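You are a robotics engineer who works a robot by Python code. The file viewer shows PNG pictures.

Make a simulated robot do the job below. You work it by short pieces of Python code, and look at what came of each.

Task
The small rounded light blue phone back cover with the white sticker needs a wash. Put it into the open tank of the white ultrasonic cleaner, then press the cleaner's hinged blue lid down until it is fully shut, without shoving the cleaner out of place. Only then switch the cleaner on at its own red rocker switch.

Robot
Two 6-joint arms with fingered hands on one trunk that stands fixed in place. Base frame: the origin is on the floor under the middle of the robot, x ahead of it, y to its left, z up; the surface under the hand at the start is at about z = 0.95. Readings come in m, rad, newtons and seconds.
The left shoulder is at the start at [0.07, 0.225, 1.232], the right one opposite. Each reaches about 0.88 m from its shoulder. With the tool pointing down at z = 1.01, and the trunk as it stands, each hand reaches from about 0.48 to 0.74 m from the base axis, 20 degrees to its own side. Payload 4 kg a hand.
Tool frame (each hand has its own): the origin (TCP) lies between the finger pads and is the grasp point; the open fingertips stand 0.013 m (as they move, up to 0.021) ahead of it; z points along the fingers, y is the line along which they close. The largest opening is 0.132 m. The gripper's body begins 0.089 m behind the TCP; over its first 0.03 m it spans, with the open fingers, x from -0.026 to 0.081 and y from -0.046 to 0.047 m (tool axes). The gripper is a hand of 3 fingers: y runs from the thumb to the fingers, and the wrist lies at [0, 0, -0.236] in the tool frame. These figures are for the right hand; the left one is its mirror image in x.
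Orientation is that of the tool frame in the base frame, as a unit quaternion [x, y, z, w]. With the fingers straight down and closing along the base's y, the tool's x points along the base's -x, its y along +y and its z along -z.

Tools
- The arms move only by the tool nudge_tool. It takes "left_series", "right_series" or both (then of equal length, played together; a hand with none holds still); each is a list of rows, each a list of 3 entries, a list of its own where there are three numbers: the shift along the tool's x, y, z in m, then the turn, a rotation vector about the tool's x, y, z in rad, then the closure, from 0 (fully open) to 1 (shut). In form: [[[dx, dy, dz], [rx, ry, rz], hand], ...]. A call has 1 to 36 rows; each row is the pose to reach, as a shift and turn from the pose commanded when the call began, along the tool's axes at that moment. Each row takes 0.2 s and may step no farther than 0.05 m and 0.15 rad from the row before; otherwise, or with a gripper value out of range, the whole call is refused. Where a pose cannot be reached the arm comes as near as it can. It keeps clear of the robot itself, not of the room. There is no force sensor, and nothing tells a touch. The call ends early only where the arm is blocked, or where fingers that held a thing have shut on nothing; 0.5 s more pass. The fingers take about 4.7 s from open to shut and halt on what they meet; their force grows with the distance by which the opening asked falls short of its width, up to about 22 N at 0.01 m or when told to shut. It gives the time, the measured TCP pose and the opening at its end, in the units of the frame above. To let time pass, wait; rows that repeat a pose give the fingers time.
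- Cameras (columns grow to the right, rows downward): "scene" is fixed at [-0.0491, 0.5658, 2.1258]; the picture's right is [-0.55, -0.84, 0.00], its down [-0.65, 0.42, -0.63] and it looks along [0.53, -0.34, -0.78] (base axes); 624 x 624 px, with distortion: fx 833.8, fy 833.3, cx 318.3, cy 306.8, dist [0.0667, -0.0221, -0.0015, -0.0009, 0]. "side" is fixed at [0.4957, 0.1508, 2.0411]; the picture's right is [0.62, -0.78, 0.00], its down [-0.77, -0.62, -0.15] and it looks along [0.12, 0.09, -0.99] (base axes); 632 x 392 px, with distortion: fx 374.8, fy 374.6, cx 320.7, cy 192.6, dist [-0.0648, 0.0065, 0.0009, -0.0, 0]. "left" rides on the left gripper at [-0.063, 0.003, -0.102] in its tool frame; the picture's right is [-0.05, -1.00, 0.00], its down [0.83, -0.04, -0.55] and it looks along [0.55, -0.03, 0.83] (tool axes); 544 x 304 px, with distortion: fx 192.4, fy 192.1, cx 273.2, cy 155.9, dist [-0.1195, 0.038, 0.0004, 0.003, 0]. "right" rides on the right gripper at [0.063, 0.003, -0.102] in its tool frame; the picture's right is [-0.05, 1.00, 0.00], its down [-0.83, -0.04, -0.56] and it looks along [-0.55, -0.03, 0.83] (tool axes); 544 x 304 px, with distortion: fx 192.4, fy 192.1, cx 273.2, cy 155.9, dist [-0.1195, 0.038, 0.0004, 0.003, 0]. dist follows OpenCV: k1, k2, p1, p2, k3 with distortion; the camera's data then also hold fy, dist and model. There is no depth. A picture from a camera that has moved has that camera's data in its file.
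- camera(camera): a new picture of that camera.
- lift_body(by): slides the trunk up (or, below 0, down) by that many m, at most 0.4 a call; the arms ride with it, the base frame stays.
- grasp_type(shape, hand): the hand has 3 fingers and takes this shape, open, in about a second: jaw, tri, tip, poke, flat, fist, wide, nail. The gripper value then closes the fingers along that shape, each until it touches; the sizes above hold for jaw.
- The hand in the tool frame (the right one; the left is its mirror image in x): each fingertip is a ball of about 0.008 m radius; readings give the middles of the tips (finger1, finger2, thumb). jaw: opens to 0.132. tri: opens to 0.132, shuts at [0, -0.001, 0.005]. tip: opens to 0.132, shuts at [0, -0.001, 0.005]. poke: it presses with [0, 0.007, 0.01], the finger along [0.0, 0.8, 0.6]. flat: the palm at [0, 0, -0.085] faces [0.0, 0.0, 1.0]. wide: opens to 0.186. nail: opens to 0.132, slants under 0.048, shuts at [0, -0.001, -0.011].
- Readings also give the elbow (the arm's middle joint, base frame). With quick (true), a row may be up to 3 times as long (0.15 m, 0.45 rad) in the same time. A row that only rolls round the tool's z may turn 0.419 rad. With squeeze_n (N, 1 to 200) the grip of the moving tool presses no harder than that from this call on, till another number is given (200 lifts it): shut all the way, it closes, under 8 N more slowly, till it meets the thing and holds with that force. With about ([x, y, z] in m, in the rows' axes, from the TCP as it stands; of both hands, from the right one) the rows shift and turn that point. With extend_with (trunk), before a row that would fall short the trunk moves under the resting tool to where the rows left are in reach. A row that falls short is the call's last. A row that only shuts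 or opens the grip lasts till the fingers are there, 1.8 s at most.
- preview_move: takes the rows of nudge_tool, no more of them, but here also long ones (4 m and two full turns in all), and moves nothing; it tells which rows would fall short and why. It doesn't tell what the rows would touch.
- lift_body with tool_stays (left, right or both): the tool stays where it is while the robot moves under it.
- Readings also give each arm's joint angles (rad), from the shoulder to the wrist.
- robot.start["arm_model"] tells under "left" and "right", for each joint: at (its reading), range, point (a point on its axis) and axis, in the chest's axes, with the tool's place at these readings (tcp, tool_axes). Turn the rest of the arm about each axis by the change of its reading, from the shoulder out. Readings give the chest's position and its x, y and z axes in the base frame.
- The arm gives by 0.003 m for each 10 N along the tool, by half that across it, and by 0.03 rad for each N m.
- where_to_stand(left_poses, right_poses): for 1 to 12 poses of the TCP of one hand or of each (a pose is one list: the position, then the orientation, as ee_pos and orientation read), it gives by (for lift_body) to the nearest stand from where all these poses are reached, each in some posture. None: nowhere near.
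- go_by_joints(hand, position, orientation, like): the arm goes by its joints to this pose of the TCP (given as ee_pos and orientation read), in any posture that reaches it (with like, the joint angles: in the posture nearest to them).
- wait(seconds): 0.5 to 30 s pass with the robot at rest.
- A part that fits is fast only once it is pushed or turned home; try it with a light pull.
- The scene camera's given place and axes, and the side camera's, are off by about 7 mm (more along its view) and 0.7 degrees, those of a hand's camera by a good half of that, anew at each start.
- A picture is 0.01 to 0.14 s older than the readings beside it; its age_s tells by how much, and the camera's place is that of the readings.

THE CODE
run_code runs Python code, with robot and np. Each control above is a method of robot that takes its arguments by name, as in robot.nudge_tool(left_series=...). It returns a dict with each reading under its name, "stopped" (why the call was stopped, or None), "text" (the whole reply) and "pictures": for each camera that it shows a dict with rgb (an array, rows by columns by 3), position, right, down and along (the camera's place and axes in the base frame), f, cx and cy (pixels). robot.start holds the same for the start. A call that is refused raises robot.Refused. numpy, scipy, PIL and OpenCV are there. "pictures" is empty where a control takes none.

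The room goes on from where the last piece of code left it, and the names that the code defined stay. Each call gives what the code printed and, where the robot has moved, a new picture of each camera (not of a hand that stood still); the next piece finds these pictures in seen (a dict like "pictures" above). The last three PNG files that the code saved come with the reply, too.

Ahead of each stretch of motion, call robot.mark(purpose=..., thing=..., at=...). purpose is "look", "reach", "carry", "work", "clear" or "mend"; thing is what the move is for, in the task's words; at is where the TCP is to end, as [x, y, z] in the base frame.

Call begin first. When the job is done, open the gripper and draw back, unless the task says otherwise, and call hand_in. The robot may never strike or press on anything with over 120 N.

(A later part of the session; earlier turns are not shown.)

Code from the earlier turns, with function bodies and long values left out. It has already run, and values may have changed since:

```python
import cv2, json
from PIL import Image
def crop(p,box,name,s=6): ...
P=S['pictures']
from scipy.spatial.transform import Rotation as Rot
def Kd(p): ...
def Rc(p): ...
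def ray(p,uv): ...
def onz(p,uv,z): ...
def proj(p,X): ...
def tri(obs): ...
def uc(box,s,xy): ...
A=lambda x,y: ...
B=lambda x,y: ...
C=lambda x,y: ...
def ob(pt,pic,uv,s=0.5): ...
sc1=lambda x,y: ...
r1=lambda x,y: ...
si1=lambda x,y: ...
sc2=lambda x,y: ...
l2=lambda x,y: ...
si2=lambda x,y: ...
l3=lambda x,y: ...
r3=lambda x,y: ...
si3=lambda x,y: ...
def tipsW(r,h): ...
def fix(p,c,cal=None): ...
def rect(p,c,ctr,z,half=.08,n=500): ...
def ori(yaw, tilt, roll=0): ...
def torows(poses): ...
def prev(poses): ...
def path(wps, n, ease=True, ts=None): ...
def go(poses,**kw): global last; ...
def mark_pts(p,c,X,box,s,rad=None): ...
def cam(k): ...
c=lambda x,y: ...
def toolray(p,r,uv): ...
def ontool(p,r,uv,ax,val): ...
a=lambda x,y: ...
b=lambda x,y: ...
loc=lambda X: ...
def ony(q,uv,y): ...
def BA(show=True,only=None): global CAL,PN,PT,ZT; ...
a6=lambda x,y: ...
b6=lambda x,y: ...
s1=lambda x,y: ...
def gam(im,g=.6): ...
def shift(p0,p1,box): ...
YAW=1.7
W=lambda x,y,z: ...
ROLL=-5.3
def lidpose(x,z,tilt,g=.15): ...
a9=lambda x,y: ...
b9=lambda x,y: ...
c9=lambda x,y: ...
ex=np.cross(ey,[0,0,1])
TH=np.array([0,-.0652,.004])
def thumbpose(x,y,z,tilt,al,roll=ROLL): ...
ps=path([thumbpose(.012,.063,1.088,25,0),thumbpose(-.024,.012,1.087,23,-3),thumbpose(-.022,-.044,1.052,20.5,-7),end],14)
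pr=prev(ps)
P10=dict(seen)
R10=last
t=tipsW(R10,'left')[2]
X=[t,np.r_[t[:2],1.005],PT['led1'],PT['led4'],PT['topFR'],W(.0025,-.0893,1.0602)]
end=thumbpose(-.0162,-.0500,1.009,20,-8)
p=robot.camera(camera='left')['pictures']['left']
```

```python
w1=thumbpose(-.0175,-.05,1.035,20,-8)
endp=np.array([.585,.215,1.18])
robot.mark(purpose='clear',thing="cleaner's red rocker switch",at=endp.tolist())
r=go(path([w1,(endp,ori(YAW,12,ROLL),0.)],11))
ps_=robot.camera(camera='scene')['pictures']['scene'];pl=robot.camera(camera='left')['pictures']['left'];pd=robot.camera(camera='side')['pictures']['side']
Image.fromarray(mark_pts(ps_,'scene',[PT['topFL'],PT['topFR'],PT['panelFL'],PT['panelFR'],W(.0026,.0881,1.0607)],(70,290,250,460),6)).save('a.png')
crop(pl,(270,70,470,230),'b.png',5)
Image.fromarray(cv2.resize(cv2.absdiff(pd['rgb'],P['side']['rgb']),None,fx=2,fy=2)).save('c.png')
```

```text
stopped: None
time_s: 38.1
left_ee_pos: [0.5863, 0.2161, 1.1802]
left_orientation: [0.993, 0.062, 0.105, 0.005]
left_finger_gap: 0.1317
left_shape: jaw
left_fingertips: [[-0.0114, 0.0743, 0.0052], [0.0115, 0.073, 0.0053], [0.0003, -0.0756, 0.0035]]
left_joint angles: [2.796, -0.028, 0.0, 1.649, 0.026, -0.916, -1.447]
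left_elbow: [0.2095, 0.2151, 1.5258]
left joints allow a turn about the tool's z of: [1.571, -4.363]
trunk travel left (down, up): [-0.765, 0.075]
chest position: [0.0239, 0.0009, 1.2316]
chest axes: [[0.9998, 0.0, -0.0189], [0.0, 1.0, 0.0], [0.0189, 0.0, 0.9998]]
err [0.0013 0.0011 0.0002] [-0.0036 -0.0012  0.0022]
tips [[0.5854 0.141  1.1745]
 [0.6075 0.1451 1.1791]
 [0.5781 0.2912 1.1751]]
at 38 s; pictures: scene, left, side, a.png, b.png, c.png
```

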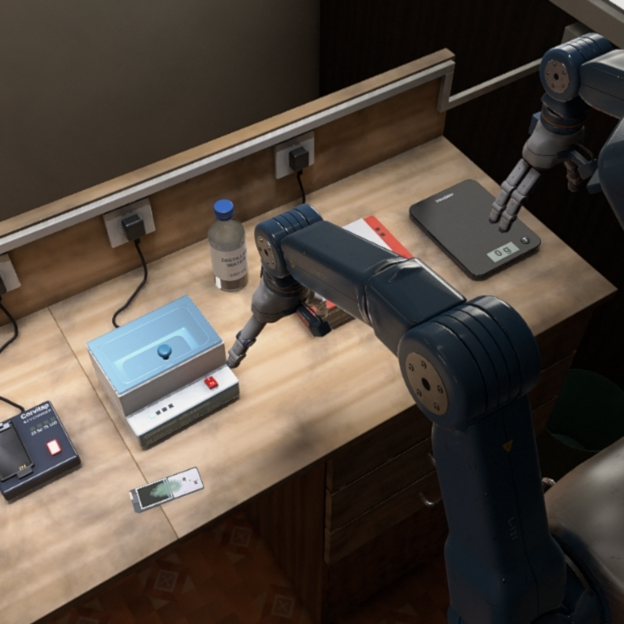

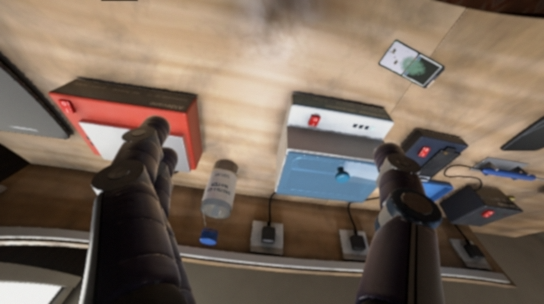

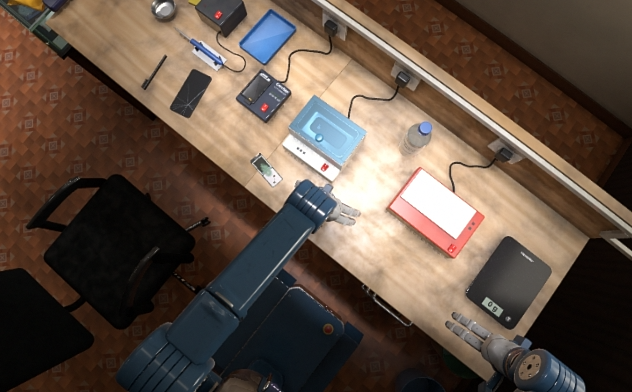

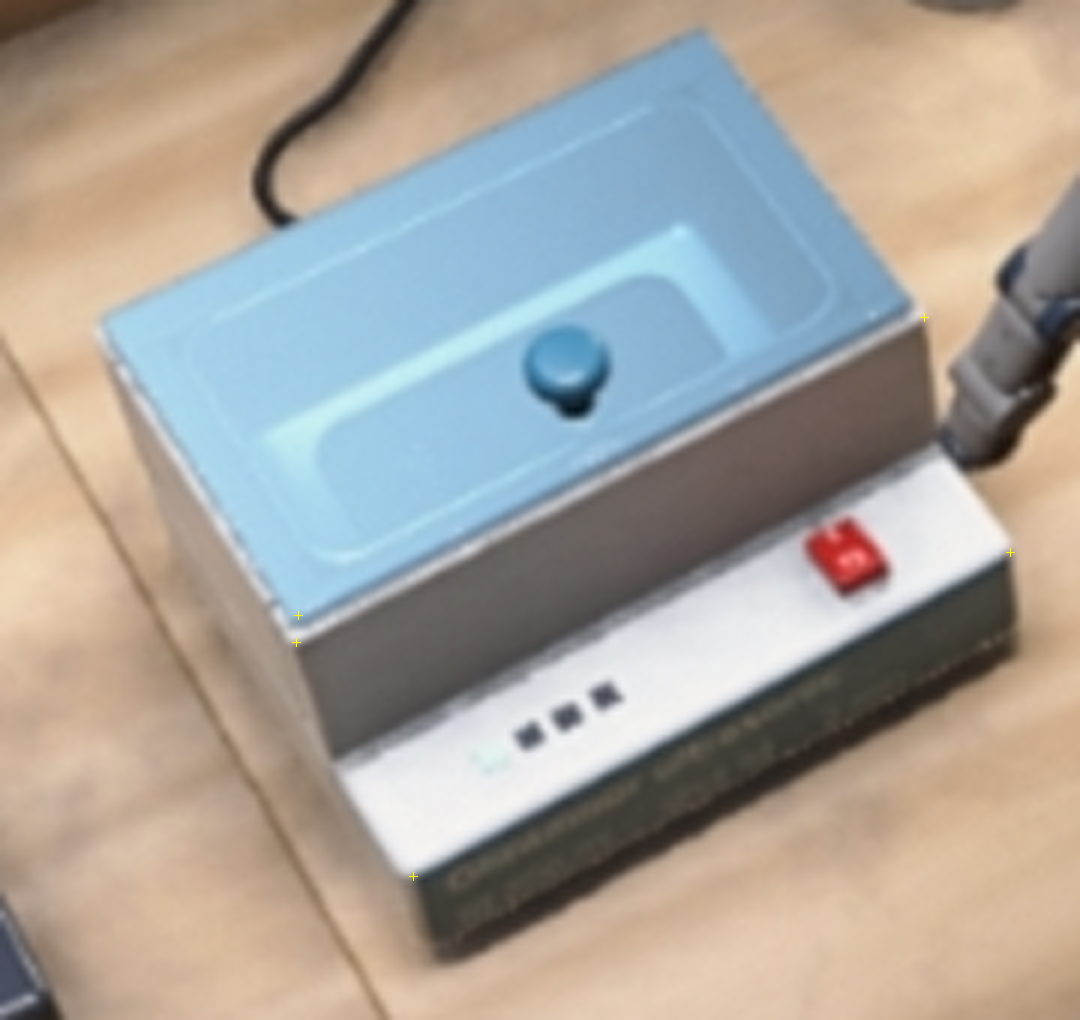

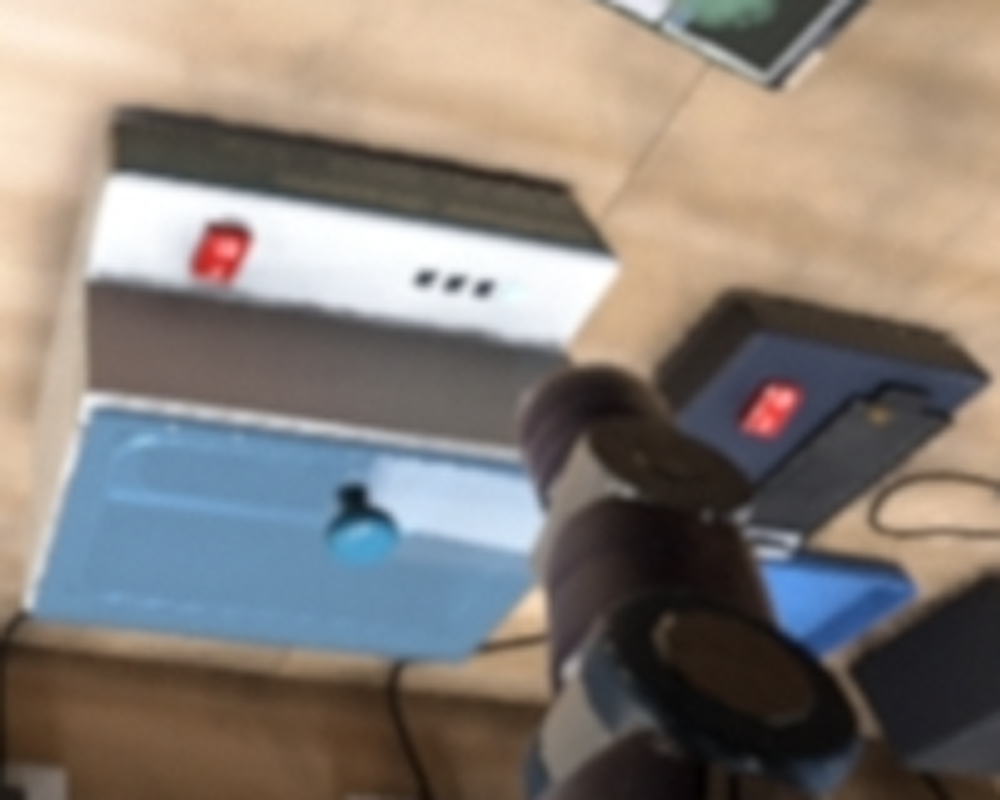

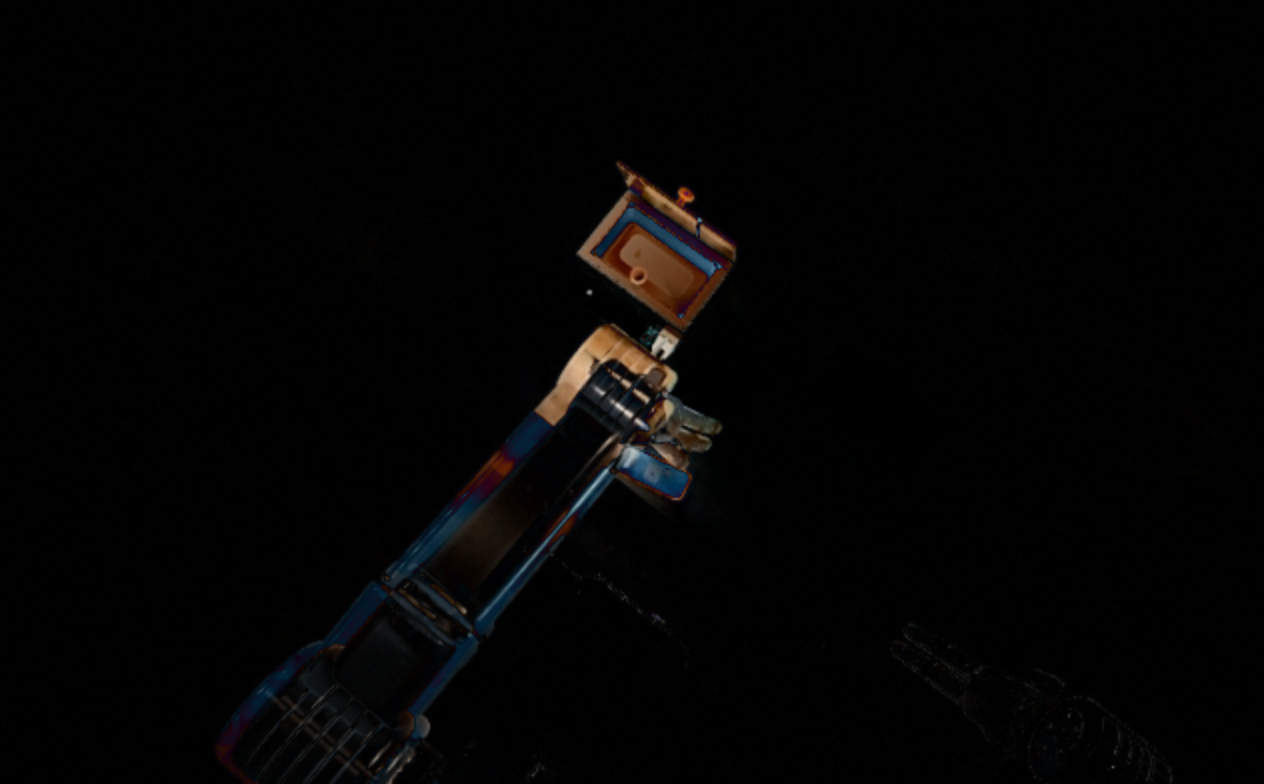

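Request:
hand_in()

```text
Handed in.
```

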